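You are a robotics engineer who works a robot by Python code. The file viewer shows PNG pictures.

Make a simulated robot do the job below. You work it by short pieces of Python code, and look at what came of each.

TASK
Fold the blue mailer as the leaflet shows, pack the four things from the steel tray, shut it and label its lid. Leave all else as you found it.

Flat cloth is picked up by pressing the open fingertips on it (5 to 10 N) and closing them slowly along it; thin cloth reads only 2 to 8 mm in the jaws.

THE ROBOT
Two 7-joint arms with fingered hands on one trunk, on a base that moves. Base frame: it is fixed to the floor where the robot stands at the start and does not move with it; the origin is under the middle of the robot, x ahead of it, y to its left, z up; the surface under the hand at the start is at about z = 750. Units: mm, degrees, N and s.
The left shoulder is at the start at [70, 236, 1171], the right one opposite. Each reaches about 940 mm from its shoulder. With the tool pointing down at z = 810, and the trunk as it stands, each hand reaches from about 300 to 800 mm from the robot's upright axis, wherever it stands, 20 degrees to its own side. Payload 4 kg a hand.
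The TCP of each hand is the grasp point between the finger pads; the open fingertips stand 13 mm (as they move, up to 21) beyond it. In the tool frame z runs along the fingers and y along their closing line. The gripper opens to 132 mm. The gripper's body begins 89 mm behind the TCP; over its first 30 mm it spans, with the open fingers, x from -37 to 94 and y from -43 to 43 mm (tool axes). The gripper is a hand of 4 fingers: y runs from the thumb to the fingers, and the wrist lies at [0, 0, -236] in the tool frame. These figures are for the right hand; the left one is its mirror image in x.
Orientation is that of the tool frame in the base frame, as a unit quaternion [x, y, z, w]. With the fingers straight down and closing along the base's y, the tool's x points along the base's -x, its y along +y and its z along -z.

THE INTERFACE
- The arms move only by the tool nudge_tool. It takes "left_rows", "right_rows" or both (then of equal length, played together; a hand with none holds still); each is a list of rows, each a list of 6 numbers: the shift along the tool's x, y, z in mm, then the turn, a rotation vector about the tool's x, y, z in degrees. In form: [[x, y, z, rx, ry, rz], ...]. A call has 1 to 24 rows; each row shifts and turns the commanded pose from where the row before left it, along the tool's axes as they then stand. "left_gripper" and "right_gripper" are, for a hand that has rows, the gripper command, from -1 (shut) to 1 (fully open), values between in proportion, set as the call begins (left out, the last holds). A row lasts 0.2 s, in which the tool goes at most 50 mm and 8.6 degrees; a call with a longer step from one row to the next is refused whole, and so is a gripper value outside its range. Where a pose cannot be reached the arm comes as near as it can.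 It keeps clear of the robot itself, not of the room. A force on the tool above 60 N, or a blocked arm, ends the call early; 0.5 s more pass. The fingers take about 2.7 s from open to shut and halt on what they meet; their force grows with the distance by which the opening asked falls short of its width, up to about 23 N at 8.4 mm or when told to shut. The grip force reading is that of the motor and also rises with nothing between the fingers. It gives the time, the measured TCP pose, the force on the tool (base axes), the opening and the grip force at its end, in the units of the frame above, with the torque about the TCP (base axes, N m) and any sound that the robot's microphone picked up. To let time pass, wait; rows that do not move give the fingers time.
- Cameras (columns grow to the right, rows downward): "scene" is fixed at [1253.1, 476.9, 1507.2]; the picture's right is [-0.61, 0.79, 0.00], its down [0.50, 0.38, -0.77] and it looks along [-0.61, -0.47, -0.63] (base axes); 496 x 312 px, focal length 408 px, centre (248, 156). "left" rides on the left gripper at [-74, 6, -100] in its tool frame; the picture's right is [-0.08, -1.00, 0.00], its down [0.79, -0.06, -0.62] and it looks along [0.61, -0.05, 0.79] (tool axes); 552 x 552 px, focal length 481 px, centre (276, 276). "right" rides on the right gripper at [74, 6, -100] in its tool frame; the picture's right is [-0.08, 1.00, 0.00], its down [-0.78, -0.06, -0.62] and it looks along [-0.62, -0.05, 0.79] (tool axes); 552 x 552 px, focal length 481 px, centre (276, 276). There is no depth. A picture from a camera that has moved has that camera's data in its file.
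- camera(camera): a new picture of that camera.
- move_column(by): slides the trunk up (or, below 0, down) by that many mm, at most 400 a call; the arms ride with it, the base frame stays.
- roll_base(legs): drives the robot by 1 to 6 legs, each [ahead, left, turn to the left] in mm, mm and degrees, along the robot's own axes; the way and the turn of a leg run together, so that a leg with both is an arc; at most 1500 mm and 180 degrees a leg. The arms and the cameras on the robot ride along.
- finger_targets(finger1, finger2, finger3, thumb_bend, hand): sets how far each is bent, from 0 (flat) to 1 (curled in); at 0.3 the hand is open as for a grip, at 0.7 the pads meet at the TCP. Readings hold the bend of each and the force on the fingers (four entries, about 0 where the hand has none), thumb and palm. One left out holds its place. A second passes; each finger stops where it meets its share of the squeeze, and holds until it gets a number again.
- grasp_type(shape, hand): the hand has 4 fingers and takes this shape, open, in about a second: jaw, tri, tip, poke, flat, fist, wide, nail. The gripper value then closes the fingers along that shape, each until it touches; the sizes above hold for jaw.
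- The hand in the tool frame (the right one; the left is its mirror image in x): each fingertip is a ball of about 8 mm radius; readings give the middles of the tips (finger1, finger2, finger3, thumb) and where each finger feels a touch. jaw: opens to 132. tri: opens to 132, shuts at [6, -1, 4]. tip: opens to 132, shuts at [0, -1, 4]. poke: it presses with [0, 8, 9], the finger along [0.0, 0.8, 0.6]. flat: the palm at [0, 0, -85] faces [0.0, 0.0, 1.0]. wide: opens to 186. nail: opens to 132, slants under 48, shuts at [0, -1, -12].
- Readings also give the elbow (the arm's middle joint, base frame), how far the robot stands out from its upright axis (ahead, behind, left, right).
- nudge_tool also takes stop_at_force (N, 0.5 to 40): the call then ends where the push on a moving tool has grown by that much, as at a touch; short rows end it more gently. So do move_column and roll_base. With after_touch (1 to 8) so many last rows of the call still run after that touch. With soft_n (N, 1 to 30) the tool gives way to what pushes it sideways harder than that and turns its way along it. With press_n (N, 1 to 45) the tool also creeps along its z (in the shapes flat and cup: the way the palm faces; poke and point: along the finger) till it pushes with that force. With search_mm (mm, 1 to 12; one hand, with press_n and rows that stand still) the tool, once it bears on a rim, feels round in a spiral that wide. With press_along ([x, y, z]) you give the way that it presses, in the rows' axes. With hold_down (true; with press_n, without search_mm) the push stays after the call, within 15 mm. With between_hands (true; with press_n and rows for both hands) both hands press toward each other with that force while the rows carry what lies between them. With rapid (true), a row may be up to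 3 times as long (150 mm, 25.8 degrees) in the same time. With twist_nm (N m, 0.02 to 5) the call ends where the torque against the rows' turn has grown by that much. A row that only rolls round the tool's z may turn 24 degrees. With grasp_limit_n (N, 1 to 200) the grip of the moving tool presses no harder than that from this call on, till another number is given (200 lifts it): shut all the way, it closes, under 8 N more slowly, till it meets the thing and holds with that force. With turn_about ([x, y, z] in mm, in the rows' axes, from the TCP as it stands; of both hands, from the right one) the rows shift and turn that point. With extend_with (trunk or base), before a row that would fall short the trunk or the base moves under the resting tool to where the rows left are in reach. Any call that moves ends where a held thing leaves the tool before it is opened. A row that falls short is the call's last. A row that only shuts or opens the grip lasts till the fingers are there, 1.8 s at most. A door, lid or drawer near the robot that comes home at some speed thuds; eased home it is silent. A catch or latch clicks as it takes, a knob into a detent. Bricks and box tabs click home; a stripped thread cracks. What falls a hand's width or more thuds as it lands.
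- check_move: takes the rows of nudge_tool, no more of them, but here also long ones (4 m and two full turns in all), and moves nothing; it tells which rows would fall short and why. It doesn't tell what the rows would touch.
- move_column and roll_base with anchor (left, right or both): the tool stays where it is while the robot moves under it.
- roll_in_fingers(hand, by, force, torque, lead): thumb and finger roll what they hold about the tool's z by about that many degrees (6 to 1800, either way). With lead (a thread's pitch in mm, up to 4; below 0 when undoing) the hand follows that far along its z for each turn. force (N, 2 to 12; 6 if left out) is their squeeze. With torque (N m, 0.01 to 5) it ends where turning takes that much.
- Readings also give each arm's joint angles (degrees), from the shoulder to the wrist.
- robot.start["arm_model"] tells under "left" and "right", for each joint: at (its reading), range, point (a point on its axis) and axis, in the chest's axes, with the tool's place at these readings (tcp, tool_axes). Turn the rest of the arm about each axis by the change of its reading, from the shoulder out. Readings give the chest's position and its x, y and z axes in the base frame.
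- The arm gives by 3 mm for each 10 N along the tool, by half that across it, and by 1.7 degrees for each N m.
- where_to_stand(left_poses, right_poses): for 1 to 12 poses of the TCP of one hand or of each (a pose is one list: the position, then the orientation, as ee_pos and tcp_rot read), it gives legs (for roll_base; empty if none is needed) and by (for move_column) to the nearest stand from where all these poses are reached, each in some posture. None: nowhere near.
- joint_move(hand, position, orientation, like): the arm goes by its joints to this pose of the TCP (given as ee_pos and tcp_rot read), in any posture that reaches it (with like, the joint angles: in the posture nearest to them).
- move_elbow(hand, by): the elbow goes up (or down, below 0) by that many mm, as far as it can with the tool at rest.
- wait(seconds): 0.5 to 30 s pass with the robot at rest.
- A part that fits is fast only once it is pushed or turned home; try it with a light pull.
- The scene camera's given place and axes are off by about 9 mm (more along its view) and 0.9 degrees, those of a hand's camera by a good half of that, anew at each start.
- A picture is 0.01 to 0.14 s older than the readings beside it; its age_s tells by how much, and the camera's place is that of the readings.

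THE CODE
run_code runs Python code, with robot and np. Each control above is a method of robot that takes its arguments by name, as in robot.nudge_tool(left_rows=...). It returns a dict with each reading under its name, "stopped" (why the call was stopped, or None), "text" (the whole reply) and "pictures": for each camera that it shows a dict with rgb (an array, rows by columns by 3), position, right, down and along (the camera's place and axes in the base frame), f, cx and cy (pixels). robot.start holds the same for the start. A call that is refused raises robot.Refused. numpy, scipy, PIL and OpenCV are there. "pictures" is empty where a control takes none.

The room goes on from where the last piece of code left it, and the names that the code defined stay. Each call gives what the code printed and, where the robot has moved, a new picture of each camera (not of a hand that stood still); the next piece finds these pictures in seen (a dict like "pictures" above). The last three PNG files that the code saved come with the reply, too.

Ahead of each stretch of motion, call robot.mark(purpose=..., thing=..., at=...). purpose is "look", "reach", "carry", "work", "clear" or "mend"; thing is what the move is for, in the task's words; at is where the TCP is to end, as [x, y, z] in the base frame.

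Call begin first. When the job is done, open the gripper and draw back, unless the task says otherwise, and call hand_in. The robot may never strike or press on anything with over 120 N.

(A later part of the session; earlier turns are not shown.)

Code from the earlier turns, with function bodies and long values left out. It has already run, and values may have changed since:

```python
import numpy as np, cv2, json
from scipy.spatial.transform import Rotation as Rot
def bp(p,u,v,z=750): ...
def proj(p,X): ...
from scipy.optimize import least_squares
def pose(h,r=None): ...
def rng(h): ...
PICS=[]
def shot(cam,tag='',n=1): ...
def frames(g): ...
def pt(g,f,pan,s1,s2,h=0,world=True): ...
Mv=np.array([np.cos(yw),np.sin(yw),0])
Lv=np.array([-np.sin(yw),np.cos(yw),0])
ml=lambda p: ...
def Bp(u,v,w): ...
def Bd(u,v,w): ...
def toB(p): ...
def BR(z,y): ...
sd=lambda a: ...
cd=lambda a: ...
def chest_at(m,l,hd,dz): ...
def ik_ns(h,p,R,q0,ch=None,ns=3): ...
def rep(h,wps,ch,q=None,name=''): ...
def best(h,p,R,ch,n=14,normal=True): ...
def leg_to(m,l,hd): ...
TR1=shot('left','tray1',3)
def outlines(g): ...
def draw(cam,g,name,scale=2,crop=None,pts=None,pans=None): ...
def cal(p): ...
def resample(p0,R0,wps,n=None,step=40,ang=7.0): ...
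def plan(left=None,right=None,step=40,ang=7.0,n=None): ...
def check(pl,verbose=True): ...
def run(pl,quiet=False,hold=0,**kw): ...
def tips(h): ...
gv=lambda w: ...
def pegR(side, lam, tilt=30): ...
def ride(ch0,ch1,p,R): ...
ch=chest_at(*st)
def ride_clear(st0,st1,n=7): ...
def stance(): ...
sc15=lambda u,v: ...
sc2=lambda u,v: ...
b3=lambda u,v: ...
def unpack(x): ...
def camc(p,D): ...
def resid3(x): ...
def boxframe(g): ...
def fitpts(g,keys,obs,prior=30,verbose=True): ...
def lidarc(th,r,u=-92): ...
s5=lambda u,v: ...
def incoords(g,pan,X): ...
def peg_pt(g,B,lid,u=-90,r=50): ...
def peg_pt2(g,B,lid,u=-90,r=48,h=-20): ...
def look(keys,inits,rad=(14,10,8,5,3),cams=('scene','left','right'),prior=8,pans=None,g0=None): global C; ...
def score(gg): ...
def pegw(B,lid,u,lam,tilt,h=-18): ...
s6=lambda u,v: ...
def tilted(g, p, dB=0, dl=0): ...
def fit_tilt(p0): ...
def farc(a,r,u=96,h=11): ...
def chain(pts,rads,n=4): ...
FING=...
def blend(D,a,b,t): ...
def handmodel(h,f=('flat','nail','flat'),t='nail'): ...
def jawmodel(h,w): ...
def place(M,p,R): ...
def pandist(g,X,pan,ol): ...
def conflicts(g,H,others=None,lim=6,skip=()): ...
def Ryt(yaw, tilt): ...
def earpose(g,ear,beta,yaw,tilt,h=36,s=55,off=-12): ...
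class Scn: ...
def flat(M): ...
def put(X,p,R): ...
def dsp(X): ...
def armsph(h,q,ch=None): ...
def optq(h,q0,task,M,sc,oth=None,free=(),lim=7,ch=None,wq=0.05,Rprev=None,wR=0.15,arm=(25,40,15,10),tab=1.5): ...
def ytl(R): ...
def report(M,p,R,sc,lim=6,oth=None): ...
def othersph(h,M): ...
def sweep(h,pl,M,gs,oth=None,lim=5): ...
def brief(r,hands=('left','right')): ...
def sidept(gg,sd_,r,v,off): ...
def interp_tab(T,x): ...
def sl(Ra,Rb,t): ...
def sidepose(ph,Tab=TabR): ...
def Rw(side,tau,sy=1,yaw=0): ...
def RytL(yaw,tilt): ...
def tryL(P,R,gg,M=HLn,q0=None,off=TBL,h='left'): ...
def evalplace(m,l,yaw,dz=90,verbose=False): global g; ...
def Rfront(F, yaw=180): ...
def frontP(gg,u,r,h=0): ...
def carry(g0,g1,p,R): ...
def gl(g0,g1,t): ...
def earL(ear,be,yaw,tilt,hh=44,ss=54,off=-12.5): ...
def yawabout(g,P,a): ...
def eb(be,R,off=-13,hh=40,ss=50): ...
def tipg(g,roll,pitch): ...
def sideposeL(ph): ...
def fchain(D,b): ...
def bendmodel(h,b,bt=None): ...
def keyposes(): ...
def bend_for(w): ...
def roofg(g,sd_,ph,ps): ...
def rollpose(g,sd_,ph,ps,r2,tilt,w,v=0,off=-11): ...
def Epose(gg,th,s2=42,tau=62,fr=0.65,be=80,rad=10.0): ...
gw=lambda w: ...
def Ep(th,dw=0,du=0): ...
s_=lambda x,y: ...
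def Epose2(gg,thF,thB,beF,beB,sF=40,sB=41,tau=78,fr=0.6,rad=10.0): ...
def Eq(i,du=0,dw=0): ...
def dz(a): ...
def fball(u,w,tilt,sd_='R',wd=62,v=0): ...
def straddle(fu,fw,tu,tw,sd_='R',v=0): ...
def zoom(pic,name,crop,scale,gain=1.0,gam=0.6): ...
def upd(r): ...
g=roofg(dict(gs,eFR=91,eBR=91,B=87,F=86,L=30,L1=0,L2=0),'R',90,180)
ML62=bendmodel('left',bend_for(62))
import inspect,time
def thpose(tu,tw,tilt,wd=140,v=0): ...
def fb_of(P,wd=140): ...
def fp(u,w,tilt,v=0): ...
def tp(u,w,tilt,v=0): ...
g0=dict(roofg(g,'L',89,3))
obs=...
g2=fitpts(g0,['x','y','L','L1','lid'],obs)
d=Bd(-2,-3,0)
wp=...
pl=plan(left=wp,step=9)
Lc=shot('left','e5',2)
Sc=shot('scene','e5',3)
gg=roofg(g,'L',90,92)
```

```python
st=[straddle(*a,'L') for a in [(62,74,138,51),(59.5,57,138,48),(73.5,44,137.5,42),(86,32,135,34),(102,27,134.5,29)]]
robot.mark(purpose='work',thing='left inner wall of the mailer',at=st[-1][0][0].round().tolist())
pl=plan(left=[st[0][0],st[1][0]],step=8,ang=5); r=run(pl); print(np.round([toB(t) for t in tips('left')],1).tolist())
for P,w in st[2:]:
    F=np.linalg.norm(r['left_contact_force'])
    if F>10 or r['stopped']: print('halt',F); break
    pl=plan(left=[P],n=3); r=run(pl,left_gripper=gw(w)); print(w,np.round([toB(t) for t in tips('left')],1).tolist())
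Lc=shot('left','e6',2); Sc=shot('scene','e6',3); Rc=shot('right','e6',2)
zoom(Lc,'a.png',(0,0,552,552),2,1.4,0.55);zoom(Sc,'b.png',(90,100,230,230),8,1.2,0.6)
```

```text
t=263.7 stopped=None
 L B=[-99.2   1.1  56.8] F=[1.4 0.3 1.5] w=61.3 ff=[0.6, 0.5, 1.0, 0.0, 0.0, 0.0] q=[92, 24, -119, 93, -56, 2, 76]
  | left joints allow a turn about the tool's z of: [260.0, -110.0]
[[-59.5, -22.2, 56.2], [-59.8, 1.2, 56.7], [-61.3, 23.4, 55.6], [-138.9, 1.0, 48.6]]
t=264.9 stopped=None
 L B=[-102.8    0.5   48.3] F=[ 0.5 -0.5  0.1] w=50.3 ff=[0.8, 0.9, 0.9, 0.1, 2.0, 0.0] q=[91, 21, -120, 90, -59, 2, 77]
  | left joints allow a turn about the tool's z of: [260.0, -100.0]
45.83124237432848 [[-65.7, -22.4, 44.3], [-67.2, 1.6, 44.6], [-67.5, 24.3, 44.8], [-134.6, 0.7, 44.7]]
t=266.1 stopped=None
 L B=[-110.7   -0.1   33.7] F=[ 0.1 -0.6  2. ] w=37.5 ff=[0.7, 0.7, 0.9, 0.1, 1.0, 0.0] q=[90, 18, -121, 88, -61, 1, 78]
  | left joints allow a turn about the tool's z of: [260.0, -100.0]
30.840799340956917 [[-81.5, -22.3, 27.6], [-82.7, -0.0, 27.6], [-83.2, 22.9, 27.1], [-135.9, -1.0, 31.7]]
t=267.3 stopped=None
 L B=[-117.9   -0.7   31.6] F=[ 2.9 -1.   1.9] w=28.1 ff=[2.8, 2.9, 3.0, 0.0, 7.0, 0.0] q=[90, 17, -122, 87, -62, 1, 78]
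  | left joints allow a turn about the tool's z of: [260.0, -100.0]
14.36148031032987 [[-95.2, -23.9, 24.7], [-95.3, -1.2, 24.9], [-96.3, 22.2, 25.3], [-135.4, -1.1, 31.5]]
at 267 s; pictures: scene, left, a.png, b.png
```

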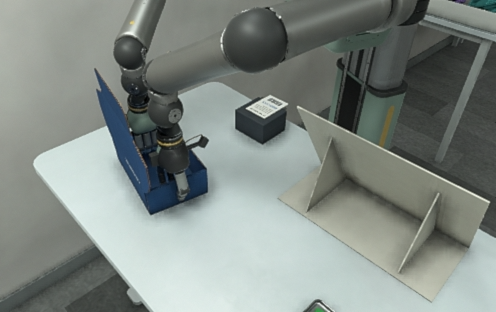

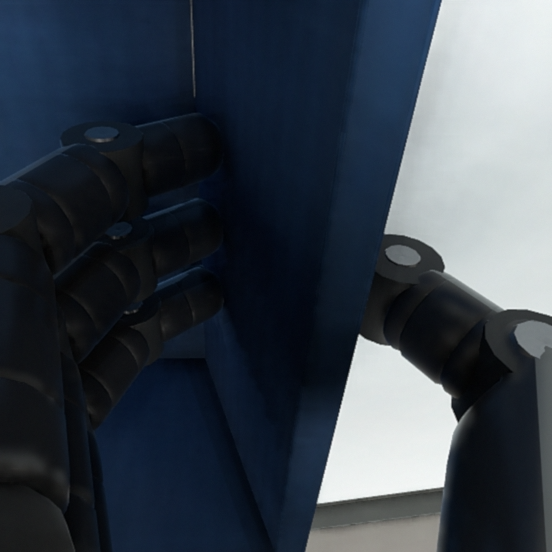

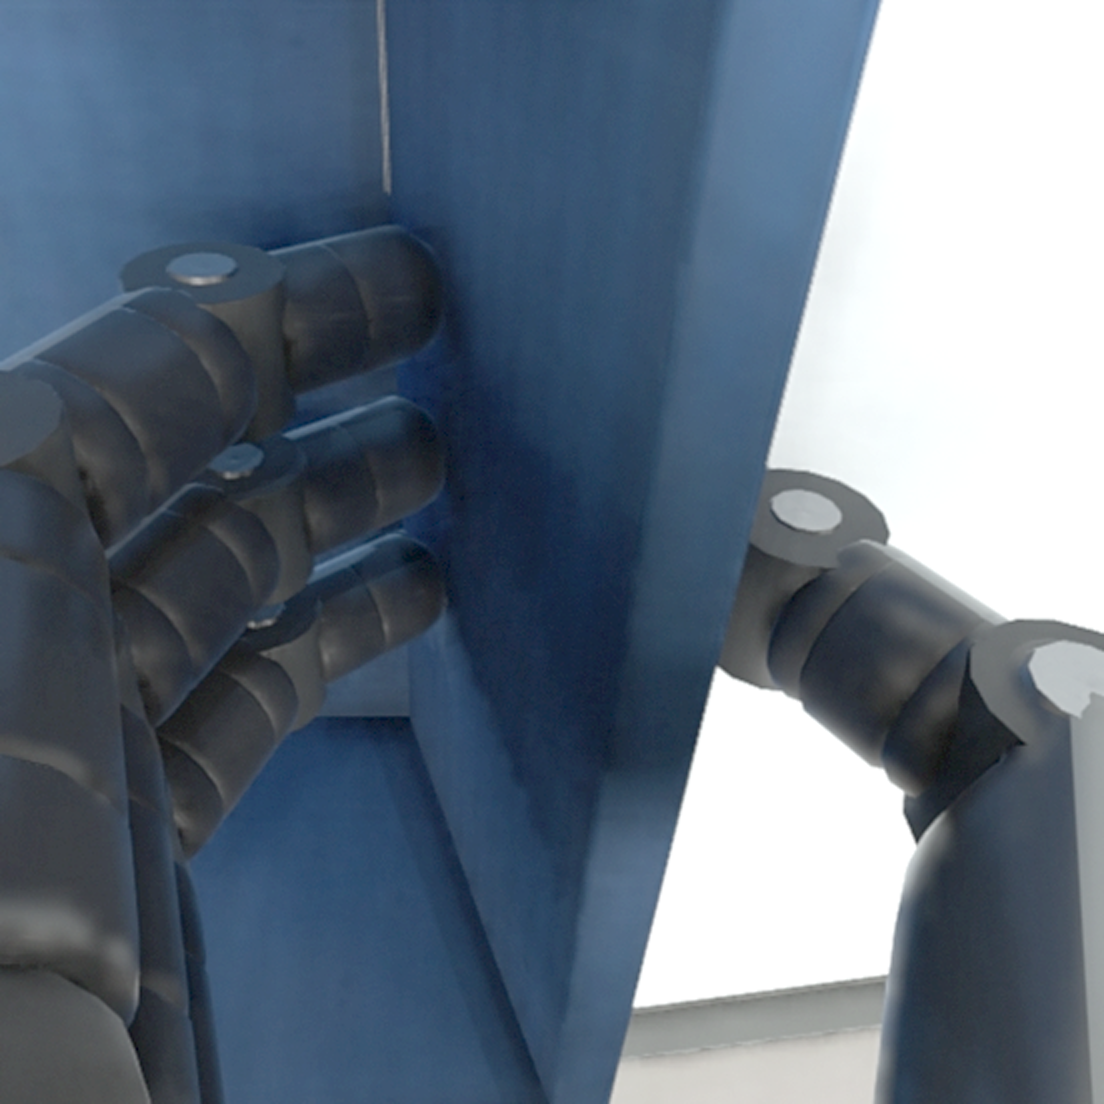

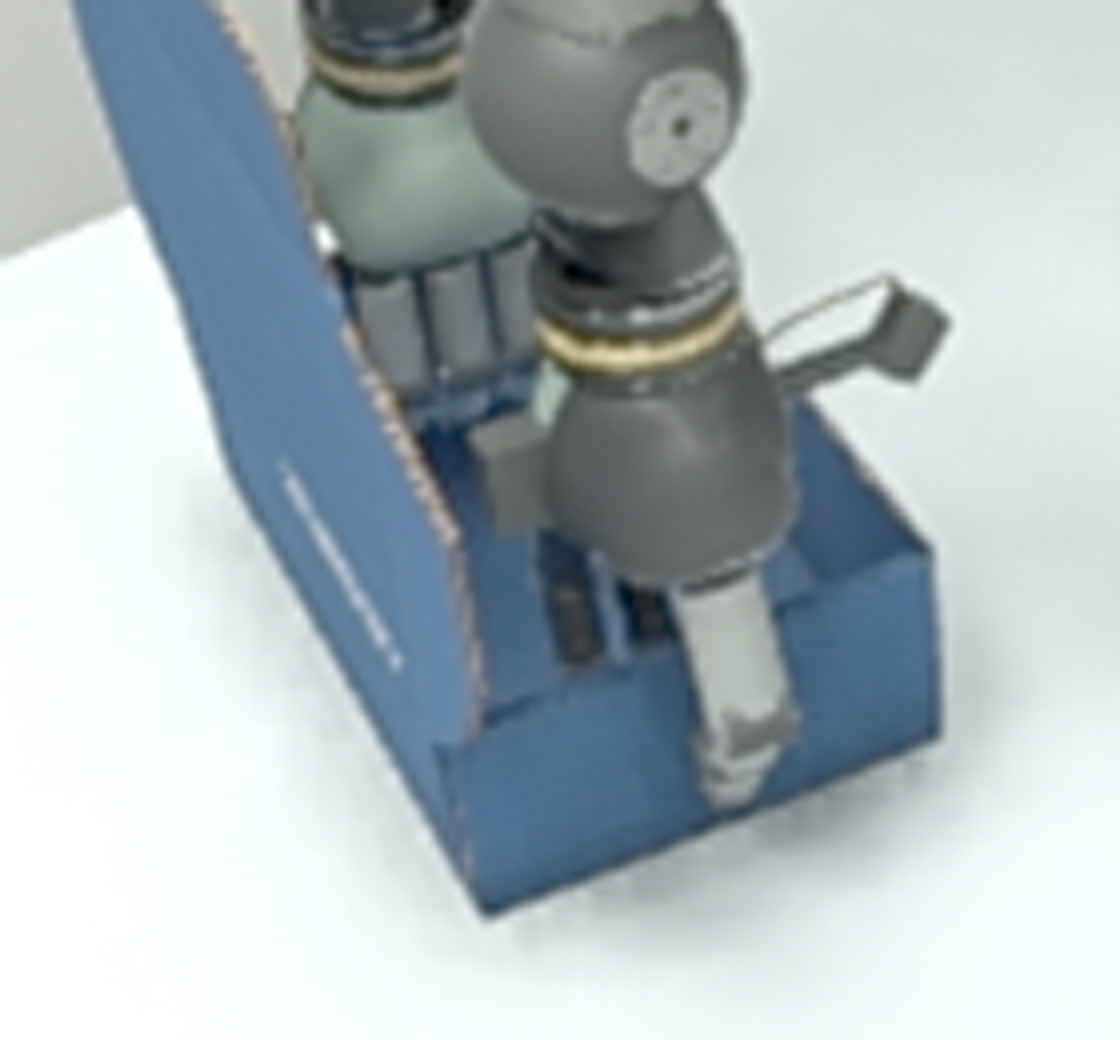

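```python
p,R=pose('left')
pl=plan(left=[(p+Bd(-4,0,2),R)],n=3)
r=run(pl,hold=3,left_gripper=-1,grasp_limit_n=200); print(np.round([toB(t) for t in tips('left')],1).tolist())
Lc=shot('left','e7',2)
zoom(Lc,'a.png',(0,0,552,552),2,1.4,0.55)
```

```text
t=269.1 stopped=None
 L B=[-126.3   -0.3   35.2] F=[-3.2 -1.5  0.2] w=15.2 ff=[3.9, 3.8, 4.1, 0.0, 14.4, 0.0] q=[91, 18, -122, 88, -62, 1, 78]
  | left_mean force: [-0.55, -1.16, 0.03]
  | right_mean force: [-0.81, -0.94, 16.99]
  | left joints allow a turn about the tool's z of: [260.0, -100.0]
[[-113.4, -24.0, 30.7], [-113.6, -0.5, 30.2], [-113.3, 23.0, 30.8], [-135.2, -0.4, 35.9]]
at 269 s; pictures: scene, left, a.png
```

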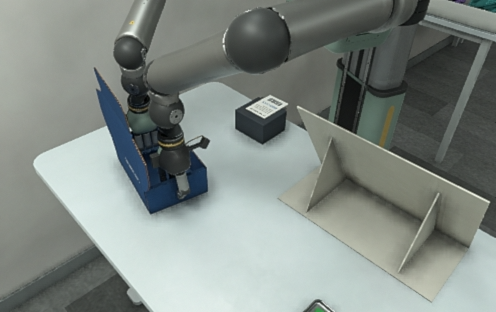

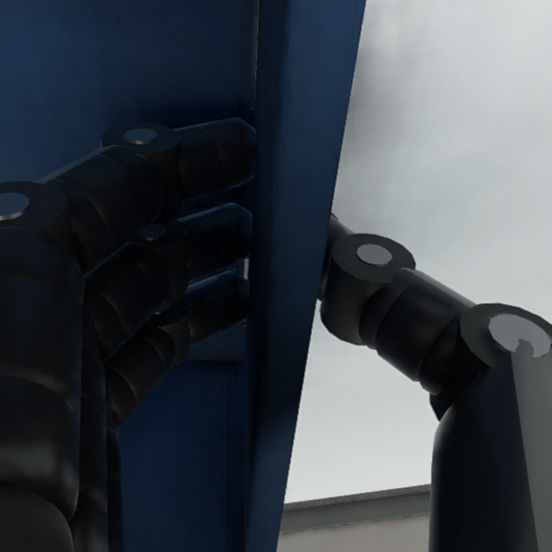

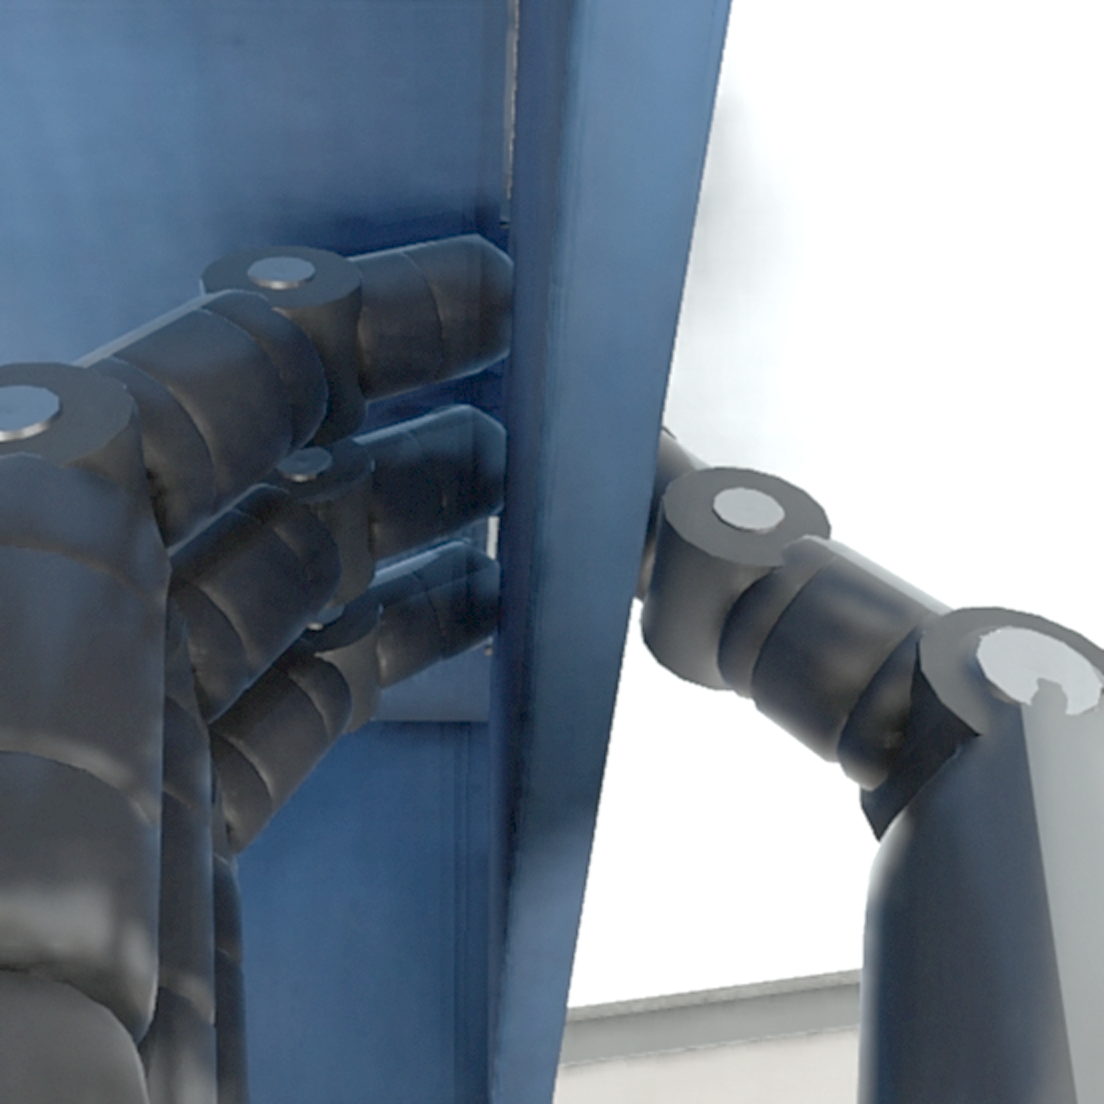

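```python
p,R=pose('left'); Rb=boxframe(g)[1]; z=Rb.T@R[:,2]; print('tilt',np.degrees(np.arctan2(z[0],-z[2])).round(1))
R2=Ryt(-90,-6); pl=plan(left=[(p,R2)],n=2)
dn=(R2.T@np.array([0,0,-1.])).round(3).tolist()
r=run(pl,hold=6,left_gripper=-1,press_n=30,press_along=dn); print(np.round([toB(t) for t in tips('left')],1).tolist())
Lc=shot('left','e8',2)
zoom(Lc,'a.png',(0,0,552,552),2,1.4,0.55)
```

```text
tilt -3.8
  *** heard: click, click
t=271.1 stopped=None
 L B=[-124.4    0.7   19.5] F=[-5.9 -2.1 21.6] w=13.7 ff=[5.6, 5.6, 6.2, 0.1, 23.4, 0.1] q=[89, 16, -122, 85, -63, 0, 78]
  | left_mean force: [-0.06, 7.22, 21.15]
  | right_mean force: [1.42, -1.74, 15.17]
  | left joints allow a turn about the tool's z of: [260.0, -100.0]
  | heard: click, click
[[-113.1, -22.1, 15.7], [-114.5, 0.6, 15.2], [-113.5, 23.5, 16.2], [-134.1, 0.6, 19.8]]
at 271 s; pictures: scene, left, a.png
```

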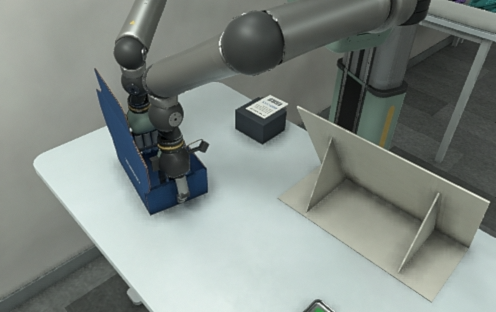

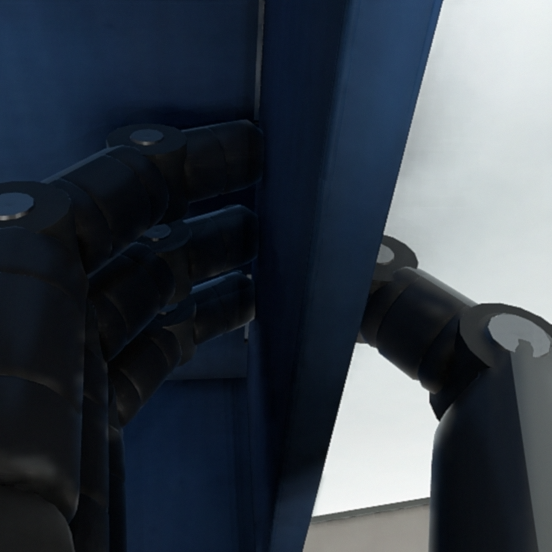

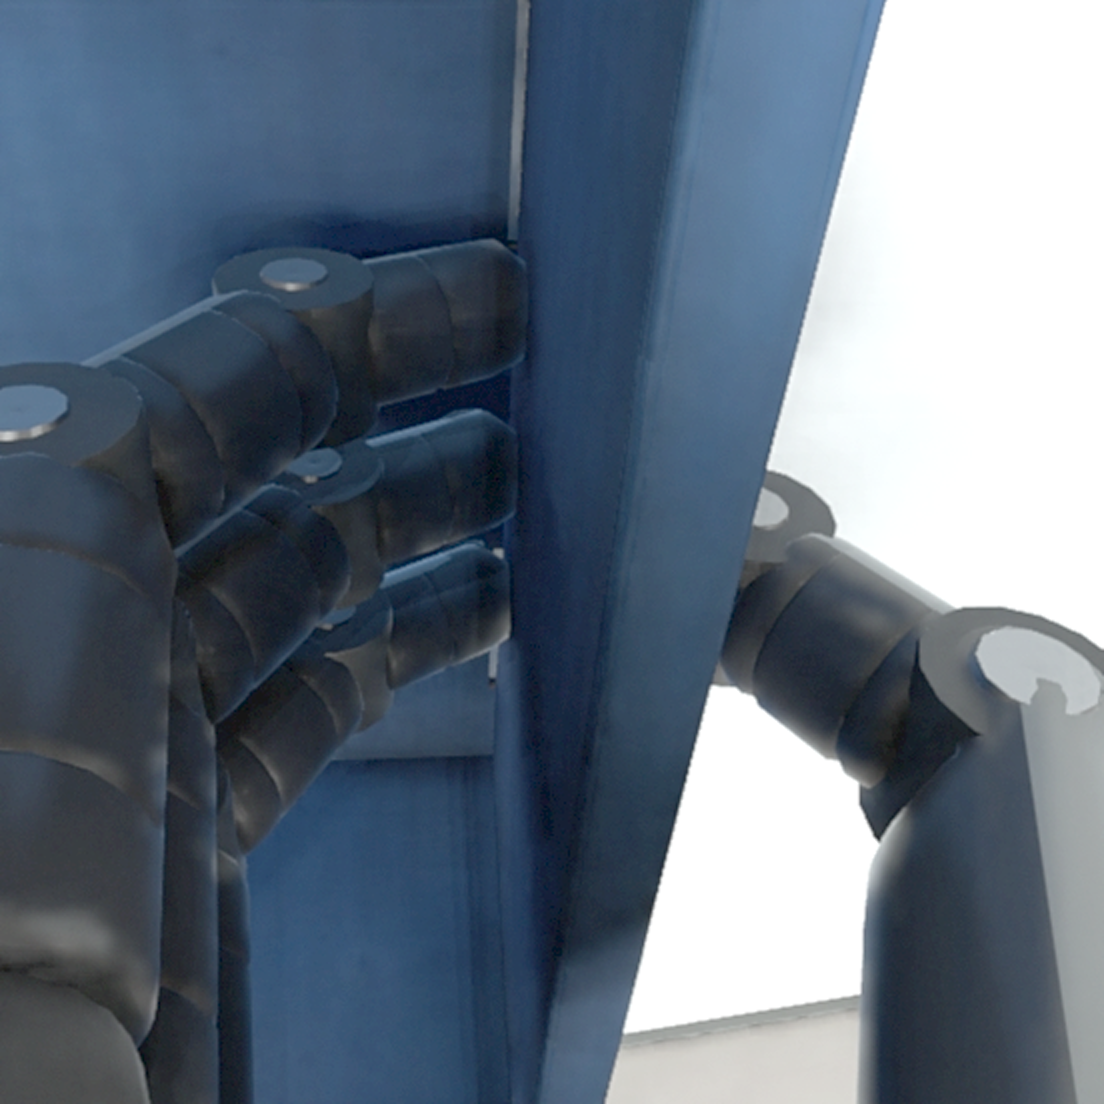

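```python
g.update(L=90,L1=90,L2=90)
zoom(TR1,'a.png',(0,0,552,552),2,1.0,0.8)
c=cal(TR1); print(ml(c['position']) if True else 0,c['position'].round(),c['along'].round(2))
Sc=shot('scene','t',6); zoom(Sc,'b.png',(260,262,400,312),8,1.0,0.8)
print([(i,p.get('cam'),p.get('tag')) for i,p in enumerate(PICS)][:30])
```

```text
[ 570.8  136.8 1331.1] [ 585.   44. 1331.] [ 0.3  0.5 -0.8]
[(0, 'scene', 'start'), (1, 'right', 'start'), (2, 'left', 'start'), (3, 'left', 'leafA'), (4, 'right', 'blank0'), (5, 'scene', 'blank0'), (6, 'left', 'tray1'), (7, 'right', 'blank1'), (8, 'right', 'blank2'), (9, 'right', 'nail'), (10, 'left', 'hold'), (11, 'right', 'nail2'), (12, 'right', 'nail2'), (13, 'right', 'nail2'), (14, 'right', 'nail2'), (15, 'right', 'nail2'), (16, 'scene', 'n'), (17, 'left', 'n'), (18, 'right', 'nail'), (19, 'right', 'nail'), (20, 'right', 'nail'), (21, 'right', 'nail'), (22, 'left', ''), (23, 'scene', 'n'), (24, 'left', 'tuck'), (25, 'right', 'h'), (26, 'scene', 'n'), (27, 'left', 'tuck'), (28, 'right', 'h'), (29, 'scene', 'n')]
at 271 s; pictures: a.png, b.png
```

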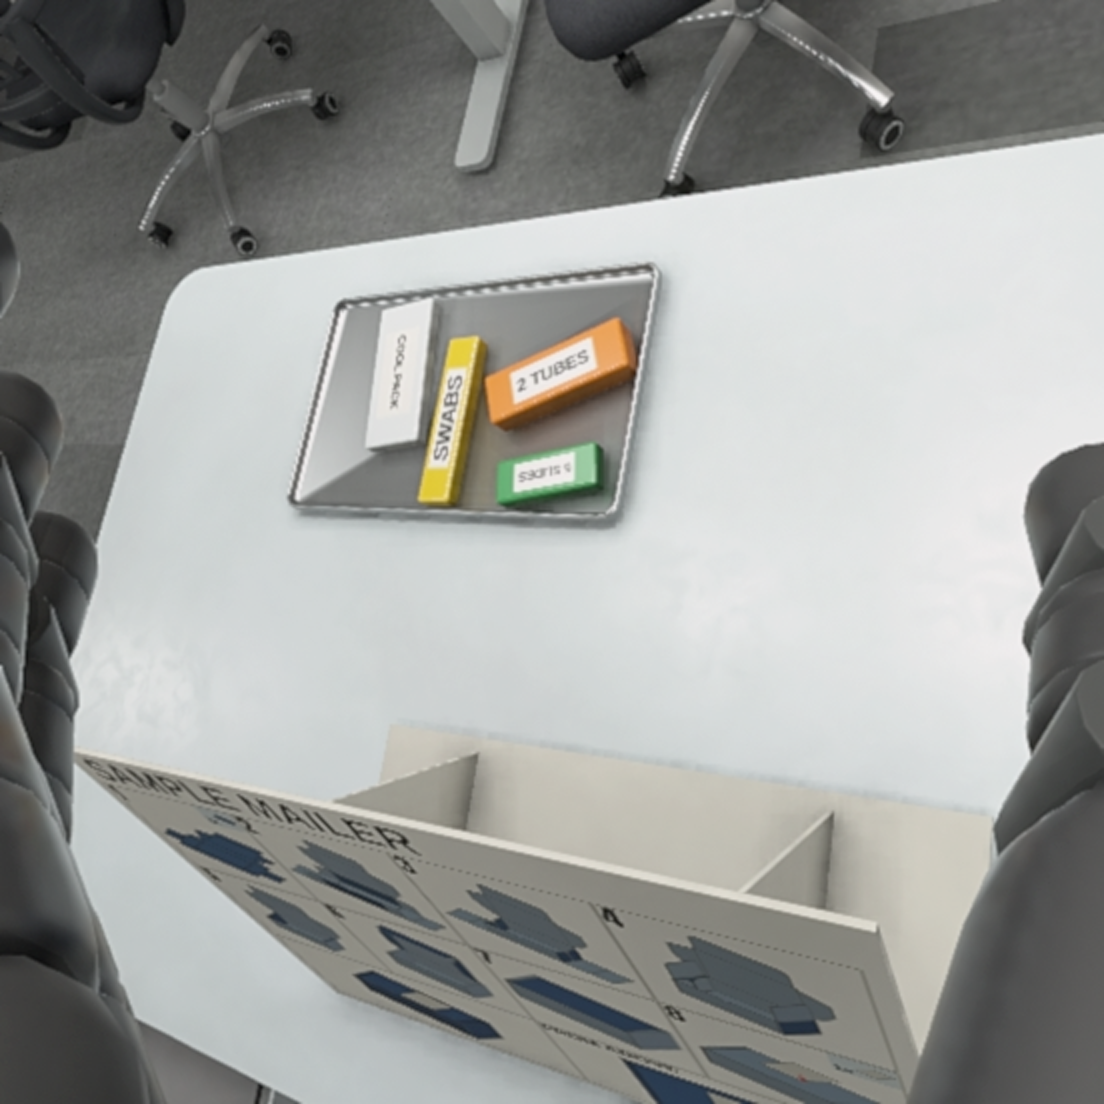

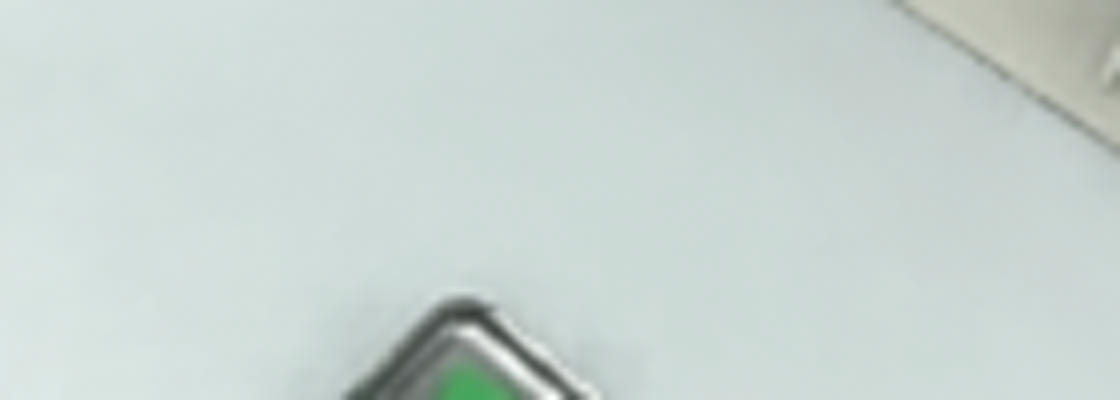

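```python
zoom(TR1,'a.png',(135,120,345,270),6,1.0,1.0)
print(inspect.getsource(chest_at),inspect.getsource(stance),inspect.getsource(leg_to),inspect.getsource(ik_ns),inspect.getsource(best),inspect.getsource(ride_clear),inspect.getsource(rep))
print(stance())
```

```text
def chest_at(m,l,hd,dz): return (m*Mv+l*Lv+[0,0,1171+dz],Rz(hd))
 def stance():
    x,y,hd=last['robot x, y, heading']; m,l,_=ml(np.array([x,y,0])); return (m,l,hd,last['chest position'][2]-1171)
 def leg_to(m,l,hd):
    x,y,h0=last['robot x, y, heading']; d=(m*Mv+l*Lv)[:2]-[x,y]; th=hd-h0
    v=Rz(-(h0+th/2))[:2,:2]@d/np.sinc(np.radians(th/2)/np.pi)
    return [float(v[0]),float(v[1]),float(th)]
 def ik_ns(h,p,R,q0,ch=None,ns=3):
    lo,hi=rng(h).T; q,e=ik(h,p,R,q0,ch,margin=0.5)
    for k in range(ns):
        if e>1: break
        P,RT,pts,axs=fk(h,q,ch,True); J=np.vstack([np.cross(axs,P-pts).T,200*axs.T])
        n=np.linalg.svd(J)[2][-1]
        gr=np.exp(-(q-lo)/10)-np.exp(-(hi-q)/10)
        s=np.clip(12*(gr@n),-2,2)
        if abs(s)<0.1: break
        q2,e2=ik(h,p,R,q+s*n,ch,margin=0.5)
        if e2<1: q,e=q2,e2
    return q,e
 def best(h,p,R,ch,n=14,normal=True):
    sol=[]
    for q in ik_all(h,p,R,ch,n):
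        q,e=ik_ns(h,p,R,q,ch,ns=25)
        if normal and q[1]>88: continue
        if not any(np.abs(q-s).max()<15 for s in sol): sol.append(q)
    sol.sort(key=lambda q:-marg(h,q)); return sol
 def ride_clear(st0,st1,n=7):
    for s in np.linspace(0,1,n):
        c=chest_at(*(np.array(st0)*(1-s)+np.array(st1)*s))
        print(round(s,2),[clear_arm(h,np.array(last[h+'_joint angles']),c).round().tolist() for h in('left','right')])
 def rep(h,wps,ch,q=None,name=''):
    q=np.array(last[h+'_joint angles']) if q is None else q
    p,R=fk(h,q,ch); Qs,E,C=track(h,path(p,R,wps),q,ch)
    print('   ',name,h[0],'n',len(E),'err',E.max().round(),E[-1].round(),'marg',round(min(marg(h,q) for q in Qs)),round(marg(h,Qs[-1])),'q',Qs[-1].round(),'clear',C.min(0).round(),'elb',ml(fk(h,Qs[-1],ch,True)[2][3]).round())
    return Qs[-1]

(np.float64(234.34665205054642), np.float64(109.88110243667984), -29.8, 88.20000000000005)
at 271 s; pictures: a.png
```

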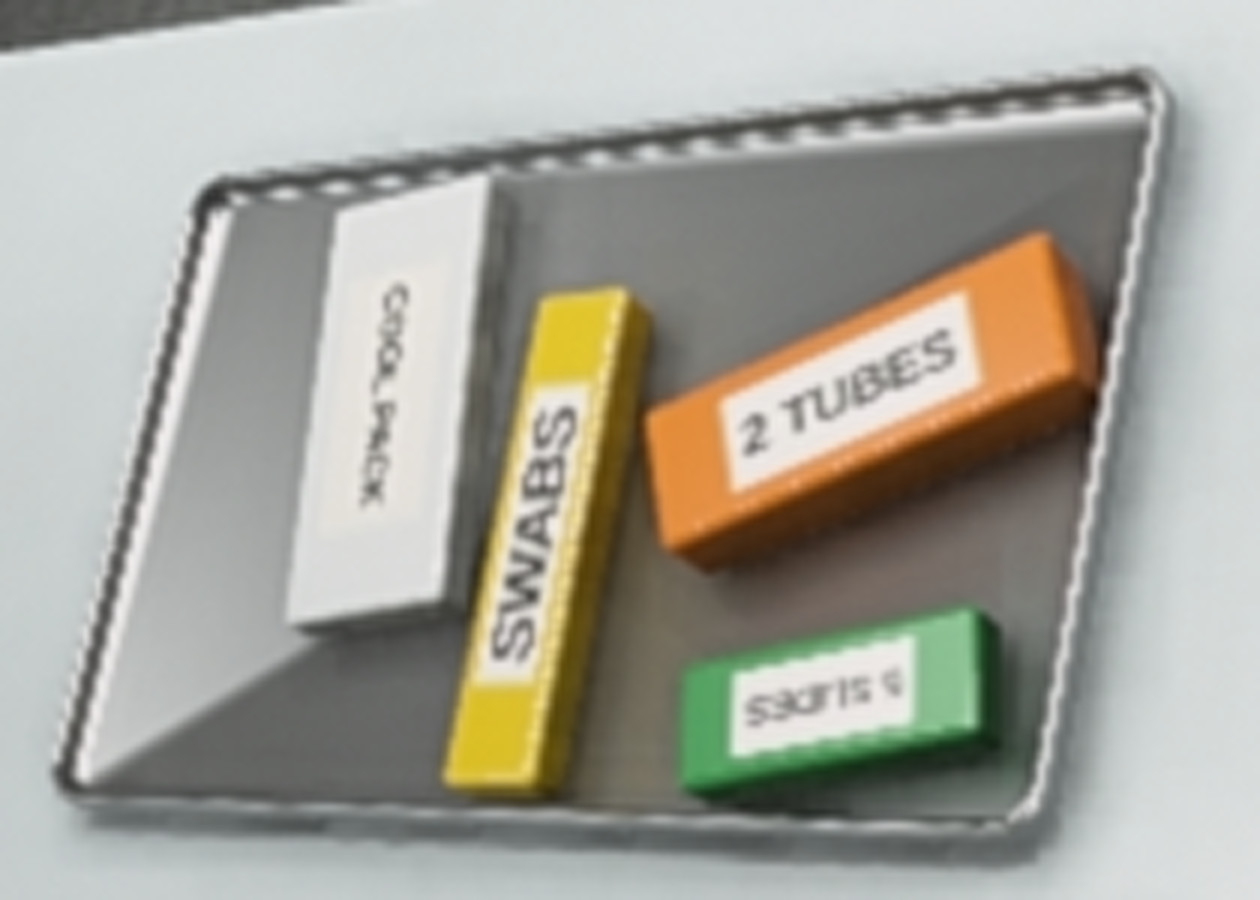

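```python
ZT=752.
def cpt(c,sx,sy,top):
    # c: m,l,yaw(of long axis from Mv toward Lv),L,W,H
    a=Mv*cd(c[2])+Lv*sd(c[2]); b=-Mv*sd(c[2])+Lv*cd(c[2])
    return c[0]*Mv+c[1]*Lv+a*sx*c[3]/2+b*sy*c[4]/2+[0,0,ZT+top*c[5]]
def fitc(c0,obs,w=(50,50,30,40,20,15)):
    c0=np.array(c0,float)
    f=lambda c:np.r_[np.concatenate([proj(cam,cpt(c,*k))-uv for cam,k,uv in obs]),(c-c0)/np.array(w)]
    o=least_squares(f,c0,loss='soft_l1'); cov=np.linalg.pinv(o.jac.T@o.jac)
    print(o.x.round(1),'sd',np.sqrt(np.diag(cov)).round(1),'rms',np.sqrt(np.mean(o.fun**2)).round(2)); return o.x
c=cal(TR1); z=lambda x,y:(135+x/6,120+y/6)
OB={'white':[((1,1,1),z(338,212)),((1,-1,1),z(492,173)),((-1,-1,1),z(443,598)),((-1,1,1),z(287,622)),((-1,1,0),z(310,638)),((-1,-1,0),z(465,614))],
'yellow':[((1,1,1),z(541,295)),((1,-1,1),z(628,287)),((-1,-1,1),z(535,785)),((-1,1,1),z(445,781)),((1,-1,0),z(656,318))],
'orange':[((1,-1,1),z(645,412)),((-1,-1,1),z(1045,233)),((-1,1,1),z(1078,368)),((1,1,1),z(665,543)),((1,1,0),z(705,571)),((-1,1,0),z(1108,402))],
'green':[((1,-1,1),z(683,666)),((-1,-1,1),z(975,607)),((-1,1,1),z(978,728)),((1,1,1),z(682,787)),((-1,1,0),z(1003,748)),((-1,-1,0),z(1000,630)),((1,1,0),z(708,802))]}
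C0={'white':(850,650,0,140,50,25),'yellow':(800,600,0,150,25,20),'orange':(830,500,110,120,45,30),'green':(740,500,100,85,32,18)}
CT={}
for k in OB:
    OB[k]=[(c,a,b) for a,b in OB[k]]; print(k,end=' '); CT[k]=fitc(C0[k],OB[k])
for uv in [z(205,178),z(1168,68),z(1030,835),z(52,798)]: print(ml(bp(c,*uv,762)).round())
```

```text
white [851.3 687.    7.5 129.3  55.6  10.9] sd [1.2 1.9 0.9 2.  1.8 2.3] rms 0.34
yellow [807.  618.6   1.8 139.   28.9  16. ] sd [1.5 2.7 0.8 1.8 2.  3.4] rms 0.34
orange [841.5 525.6 111.2 118.   39.3  19.5] sd [1.1 1.3 0.7 1.5 1.7 2.2] rms 0.32
green [762.7 519.5 101.2  83.4  31.4  13.7] sd [0.8 1.1 0.9 1.4 1.3 2. ] rms 0.28
[929. 783. 762.]
[928. 458. 762.]
[731. 458. 762.]
[730. 783. 762.]
at 271 s; pictures: none, as the robot has not moved
```

```python
def wingpose(g,sd_,beta,alpha,s0=112,h0=48,t=5,off=0,back=0):
    gg=dict(g,lid=alpha+90-g['B']); gg['w'+sd_]=beta; f=frames(gg); o,e1,e2,n=f['w'+sd_]
    zz=-cd(t)*e1-sd(t)*e2; R=BR(zz,n); return (pt(gg,f,'w'+sd_,s0,h0,off)-R[:,2]*back,R)
def wing_seq(g,sd_,**k): return [wingpose(g,sd_,0,2,back=70,**k)]+[wingpose(g,sd_,b,2,**k) for b in (0,30,60,93)]+[wingpose(g,sd_,92,a,**k) for a in (25,48)]+[wingpose(g,sd_,92,48,back=60,**k)]
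def Rtab(yaw,tilt=0):
    # closing axis (thumb->fingers) at yaw from Mv toward Lv, pointing down; tilt about closing axis (fingers point away from the camera side)
    y=Mv*cd(yaw)+Lv*sd(yaw); zz=np.array([0,0,-1.]); x=np.cross(y,zz); R=np.stack([x,y,zz],1)
    return R@Rot.from_euler('y',tilt,degrees=True).as_matrix()
print(rng('left').tolist(),rng('right').tolist())
for stc in [stance(),(234,110,-29.8,180),(170,110,-29.8,90),(160,60,-22,120),(120,60,-22,60)]:
    ch=chest_at(*stc); print(np.round(stc))
    for h,s_ in(('left','L'),('right','R')):
        W=wing_seq(g,s_); q=rep(h,[(Bp(-124 if s_=='L' else 124,0,120),Ryt(-90 if s_=='L' else 90,0)),W[0]],ch,name='to'); q=rep(h,W[1:5],ch,q,name='fold'); q=rep(h,W[5:],ch,q,name='lid')
ch=chest_at(*stance())
for k,yw in(('orange',21),('orange',-159),('yellow',-88),('white',-82.5),('green',11),('green',-79)):
    c=CT[k]; P=c[0]*Mv+c[1]*Lv+[0,0,768]; R=Rtab(yw)
    q=rep('left',[(Bp(-124,0,125),Ryt(-90,0)),(P+[0,0,110],R),(P,R)],ch,name=k)
for u in(65,5,-62): rep('left',[(Bp(u,3,125),Ryt(-90,0)),(Bp(u,3,18),Ryt(-90,0))],ch,name=str(u))
```

```text
[[-66.0, 170.0], [-23.0, 147.0], [-147.0, 147.0], [2.0, 144.0], [-84.0, 84.0], [-115.0, 115.0], [-172.0, 172.0]] [[-66.0, 170.0], [-23.0, 147.0], [-147.0, 147.0], [2.0, 144.0], [-84.0, 84.0], [-115.0, 115.0], [-172.0, 172.0]]
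[234. 110. -30.  88.]
Traceback (most recent call last):
  File "code166", line 13, in <module>
    W=wing_seq(g,s_); q=rep(h,[(Bp(-124 if s_=='L' else 124,0,120),Ryt(-90 if s_=='L' else 90,0)),W[0]],ch,name='to'); q=rep(h,W[1:5],ch,q,name='fold'); q=rep(h,W[5:],ch,q,name='lid')
                        ~~~^^^^^^^^^^^^^^^^^^^^^^^^^^^^^^^^^^^^^^^^^^^^^^^^^^^^^^^^^^^^^^^^^^^^^^^^^^^^^^^^^^^^^^^^^^
  File "code14", line 36, in rep
    p,R=fk(h,q,ch); Qs,E,C=track(h,path(p,R,wps),q,ch)
                                   ~~~~^^^^^^^^^
TypeError: 'list' object is not callable
at 271 s; pictures: none, as the robot has not moved
```

```python
def path(p,R,wps,step=40,ang=7.5): return resample(p,R,wps,resample(p,R,wps,None,step,ang),step,ang)
for stc in [stance(),(234,110,-29.8,180),(170,110,-29.8,90),(160,60,-22,120)]:
    ch=chest_at(*stc); print(np.round(stc))
    for h,s_ in(('left','L'),('right','R')):
        W=wing_seq(g,s_); q=rep(h,[(Bp(-124 if s_=='L' else 124,0,120),Ryt(-90 if s_=='L' else 90,0)),W[0]],ch,name='to'); q=rep(h,W[1:5],ch,q,name='fold'); q=rep(h,W[5:],ch,q,name='lid')
ch=chest_at(*stance())
for k,yw in(('orange',21),('orange',-159),('yellow',-88),('white',-82.5),('green',11),('green',-79)):
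    c=CT[k]; P=c[0]*Mv+c[1]*Lv+[0,0,768]; R=Rtab(yw)
    q=rep('left',[(Bp(-124,0,125),Ryt(-90,0)),(P+[0,0,110],R),(P,R)],ch,name=k)
for u in(65,5,-62): rep('left',[(Bp(u,3,125),Ryt(-90,0)),(Bp(u,3,18),Ryt(-90,0))],ch,name=str(u))
```

```text
[234. 110. -30.  88.]
    to l n 15 err 0.0 0.0 marg 20 20 q [ 119.   27. -127.   90.  -61.   26.  -20.] clear [545. 174. 244. 112.] elb [ 698.  335. 1400.]
    fold l n 15 err 0.0 0.0 marg 18 18 q [ 108.   22. -119.   98.  -66.    7.   85.] clear [542. 202. 310. 237.] elb [ 717.  294. 1350.]
    lid l n 8 err 11.0 11.0 marg 0 0 q [ 109.  -22. -143.  132.  -84.  -41.  172.] clear [547.  69. 133. 113.] elb [ 612.   61. 1338.]
    to r n 15 err 0.0 0.0 marg 12 18 q [ 116.   19. -129.   75.  -61.   33.  -40.] clear [152. 370. 199. 108.] elb [ 475. -325. 1389.]
    fold r n 15 err 0.0 0.0 marg 18 18 q [ 106.   21. -117.   91.  -66.    8.   65.] clear [140. 366. 276. 237.] elb [ 485. -337. 1338.]
    lid r n 8 err 0.0 0.0 marg 8 8 q [  86.   41. -123.  136.  -34.  -78.   56.] clear [ 73. 291.  73. 113.] elb [ 401. -425. 1223.]
[234. 110. -30. 180.]
    to l n 13 err 0.0 0.0 marg 22 22 q [ 107.   28. -125.   88.  -58.   17.  -22.] clear [558. 191. 274. 174.] elb [ 719.  330. 1430.]
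    fold l n 15 err 0.0 0.0 marg 18 18 q [  93.   22. -114.   92.  -66.   -4.   80.] clear [542. 202. 310. 237.] elb [ 728.  290. 1359.]
    lid l n 8 err 0.0 0.0 marg 1 13 q [  40.   31.  -86.  119.  -71. -101.   74.] clear [547.  -2. 127. 113.] elb [ 625.  377. 1114.]
    to r n 14 err 0.0 0.0 marg 17 21 q [ 104.   19. -126.   72.  -59.   24.  -42.] clear [157. 367. 226. 169.] elb [ 490. -334. 1419.]
    fold r n 15 err 0.0 0.0 marg 19 19 q [  91.   21. -112.   84.  -65.   -2.   59.] clear [140. 366. 276. 237.] elb [ 494. -340. 1349.]
    lid r n 8 err 0.0 0.0 marg 3 4 q [  70.   33. -143.  121.   67.  -70.  -25.] clear [100. 291.  73. 113.] elb [ 410. -391. 1224.]
[170. 110. -30.  90.]
    to l n 15 err 0.0 0.0 marg 17 17 q [ 115.   22. -130.   72.  -62.   32.  -31.] clear [544. 156. 203. 109.] elb [ 642.  299. 1385.]
    fold l n 15 err 0.0 0.0 marg 17 17 q [ 105.   21. -118.   83.  -67.   10.   73.] clear [542. 202. 310. 237.] elb [ 656.  283. 1334.]
    lid l n 8 err 0.0 0.0 marg 2 2 q [ 106.   -9. -144.  126.  -82.  -51.  156.] clear [548.  57. 127. 113.] elb [ 604.  125. 1331.]
    to r n 15 err 0.0 0.0 marg 12 12 q [ 110.    5. -135.   50.  -62.   45.  -48.] clear [194. 351. 160. 105.] elb [ 460. -259. 1359.]
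    fold r n 15 err 0.0 0.0 marg 14 16 q [ 102.   12. -116.   71.  -68.   13.   56.] clear [186. 366. 276. 237.] elb [ 454. -293. 1320.]
    lid r n 8 err 0.0 0.0 marg 18 18 q [  87.   36. -119.  126.  -40.  -70.   61.] clear [ 93. 291.  73. 113.] elb [ 365. -405. 1232.]
[160  60 -22 120]
    to l n 15 err 0.0 0.0 marg 16 16 q [ 110.   14. -131.   63.  -60.   34.  -38.] clear [558. 157. 212. 131.] elb [ 612.  264. 1389.]
    fold l n 15 err 0.0 0.0 marg 17 17 q [  99.   16. -115.   76.  -67.    8.   64.] clear [542. 202. 310. 237.] elb [ 623.  267. 1333.]
    lid l n 8 err 0.0 0.0 marg 15 15 q [ 66.  34. -99. 122. -69. -81.  79.] clear [548.  12. 128. 113.] elb [ 587.  376. 1164.]
    to r n 15 err 0.0 0.0 marg 13 17 q [ 110.   16. -130.   64.  -61.   33.  -39.] clear [158. 356. 188. 134.] elb [ 475. -328. 1388.]
    fold r n 15 err 0.0 0.0 marg 17 17 q [  99.   18. -115.   77.  -67.    7.   64.] clear [138. 366. 276. 237.] elb [ 483. -336. 1334.]
    lid r n 8 err 0.0 0.0 marg 20 20 q [  70.   36. -104.  124.  -61.  -80.   74.] clear [ 77. 291.  73. 113.] elb [ 405. -421. 1184.]
    orange l n 22 err 0.0 0.0 marg 10 24 q [  88.   74. -123.   77.  -55.    7.  137.] clear [545. 148. 244.  68.] elb [ 608.  571. 1237.]
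    orange l n 18 err 0.0 0.0 marg 11 22 q [  89.   74. -125.   77.  -55.    7.  -43.] clear [545. 149. 244.  68.] elb [ 609.  571. 1239.]
    yellow l n 20 err 0.0 0.0 marg 6 22 q [  87.   82. -125.   72.  -54.   11.   16.] clear [545. 122. 244.  68.] elb [ 569.  601. 1238.]
    white l n 22 err 0.0 0.0 marg 9 24 q [  76.   70. -123.   42.  -53.   28.   11.] clear [545. 135. 244.  68.] elb [ 619.  557. 1209.]
    green l n 21 err 0.0 0.0 marg 5 23 q [  90.   86. -124.   95.  -56.   -3.  130.] clear [545. 103. 244.  68.] elb [ 549.  613. 1241.]
    green l n 18 err 0.0 0.0 marg 5 22 q [  91.   86. -125.   95.  -56.   -3.   40.] clear [545. 104. 244.  68.] elb [ 550.  613. 1242.]
    65 l n 9 err 0.0 0.0 marg 12 12 q [  84.  -11. -123.   55.  -60.   13.   79.] clear [372. 144. 195.  70.] elb [ 658.  103. 1211.]
    5 l n 7 err 0.0 0.0 marg 18 22 q [  87.   -1. -122.   69.  -59.    8.   80.] clear [431. 154. 208.  70.] elb [ 693.  158. 1224.]
    -62 l n 6 err 0.0 0.0 marg 19 25 q [  88.   10. -122.   79.  -58.    4.   78.] clear [496. 159. 223.  70.] elb [ 716.  219. 1232.]
at 271 s; pictures: none, as the robot has not moved
```

```python
pL,RL=pose('left'); pR,RR=pose('right'); up=np.array([0,0,1.])
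c=CT['orange']; Po=c[0]*Mv+c[1]*Lv+[0,0,885]
wl=[(pL+up*100,Ryt(-90,0),26),(Bp(-200,-8,140),Rtab(-85)),(Po,Rtab(21.2))]
wr=[(pR+up*100,Ryt(90,0),26),(Bp(175,-12,175),Ryt(115,0),22),(Bp(212,30,250),Ryt(165,0),22),(Bp(212,55,262),Ryt(180,0),22)]
A=path(pL+up*5,RL,wl,40,7.5); B=path(pR+up*5,RR,wr,40,7.5)
print(len(A),len(B))
n=max(len(A),len(B)); A+=[A[-1]]*(n-len(A)); B+=[B[-1]]*(n-len(B))
pl={'left':[(pL+up*4,RL),(pL+up*5,RL),(pL+up*5,RL)]+A,'right':[(pR+up*4,RR),(pR+up*5,RR),(pR+up*5,RR)]+B}
print(len(pl['left'])); check(pl)
sweep('left',{'left':pl['left'][3:]},bendmodel('left',bend_for(58)),g,lim=4); print('R'); sweep('right',{'right':pl['right'][3:]},jawmodel('right',34),g,lim=4)
```

```text
21 17
24
n 24 | every row is in reach
   left err 0.0 q [ 109.   81. -124.   84.  -75.    4.  135.] clear wall/stand/disp/table [535. 162. 235.  75.]
   right err 0.0 q [ 117.   21. -130.   78.  -67.   31.  -43.] clear wall/stand/disp/table [127. 361. 193.  71.]
R
at 271 s; pictures: scene
```

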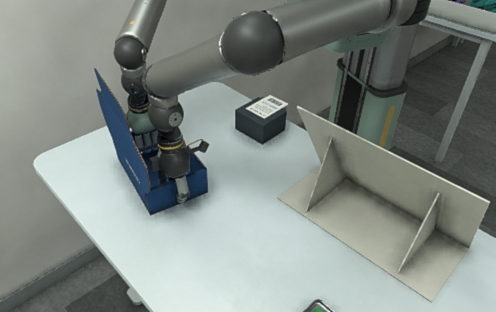

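```python
robot.mark(purpose='clear',thing='side walls of the mailer',at=pl['left'][6][0].round().tolist())
P1={h:v[:7] for h,v in pl.items()}
r=run(P1,left_gripper=gw(58),right_gripper=gv(34))
robot.mark(purpose='reach',thing='orange carton 2 TUBES',at=Po.round().tolist())
P2={h:v[7:] for h,v in pl.items()}
if not r['stopped']: r=run(P2)
TR2=shot('left','tray2',3); Sc=shot('scene','p1',4); Rc=shot('right','p1',3)
zoom(TR2,'a.png',(0,0,552,552),2,1.0,0.9); draw(cal(Sc),g,'b.png',5,(70,50,270,240)); draw(cal(Rc),g,'c.png',2)
```

```text
t=273.7 stopped=None
 L B=[-129.     0.2  114.3] F=[ 0.1 -0.5  0.4] w=57.1 ff=[0.0, 0.0, 0.0, 0.0, 0.1, 0.1] q=[98, 26, -117, 98, -66, 5, 80]
 R B=[123.8   4.7 112.6] F=[-0.4  0.2  0.4] w=34.8 ff=[0.0, 0.1, 0.0, 0.0, 0.1, 0.1] q=[94, 22, -111, 86, -71, 5, 56]
  | left joints allow a turn about the tool's z of: [260.0, -100.0]
  | right joints allow a turn about the tool's z of: [120.0, -240.0]
t=278.1 stopped=None
 L B=[-614.9  -38.5  132.5] F=[ 0.5 -0.6 -0.3] w=57.1 ff=[0.1, 0.1, 0.0, 0.1, 0.0, 0.1] q=[104, 82, -118, 84, -76, 3, 134]
 R B=[212.6  55.1 260.6] F=[-0.2 -0.4  0.8] w=34.8 ff=[0.0, 0.1, 0.0, 0.0, 0.0, 0.1] q=[115, 24, -124, 79, -71, 27, -45]
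  | left joints allow a turn about the tool's z of: [300.0, -40.0]
  | right joints allow a turn about the tool's z of: [220.0, -140.0]
at 278 s; pictures: scene, right, left, a.png, b.png, c.png
```

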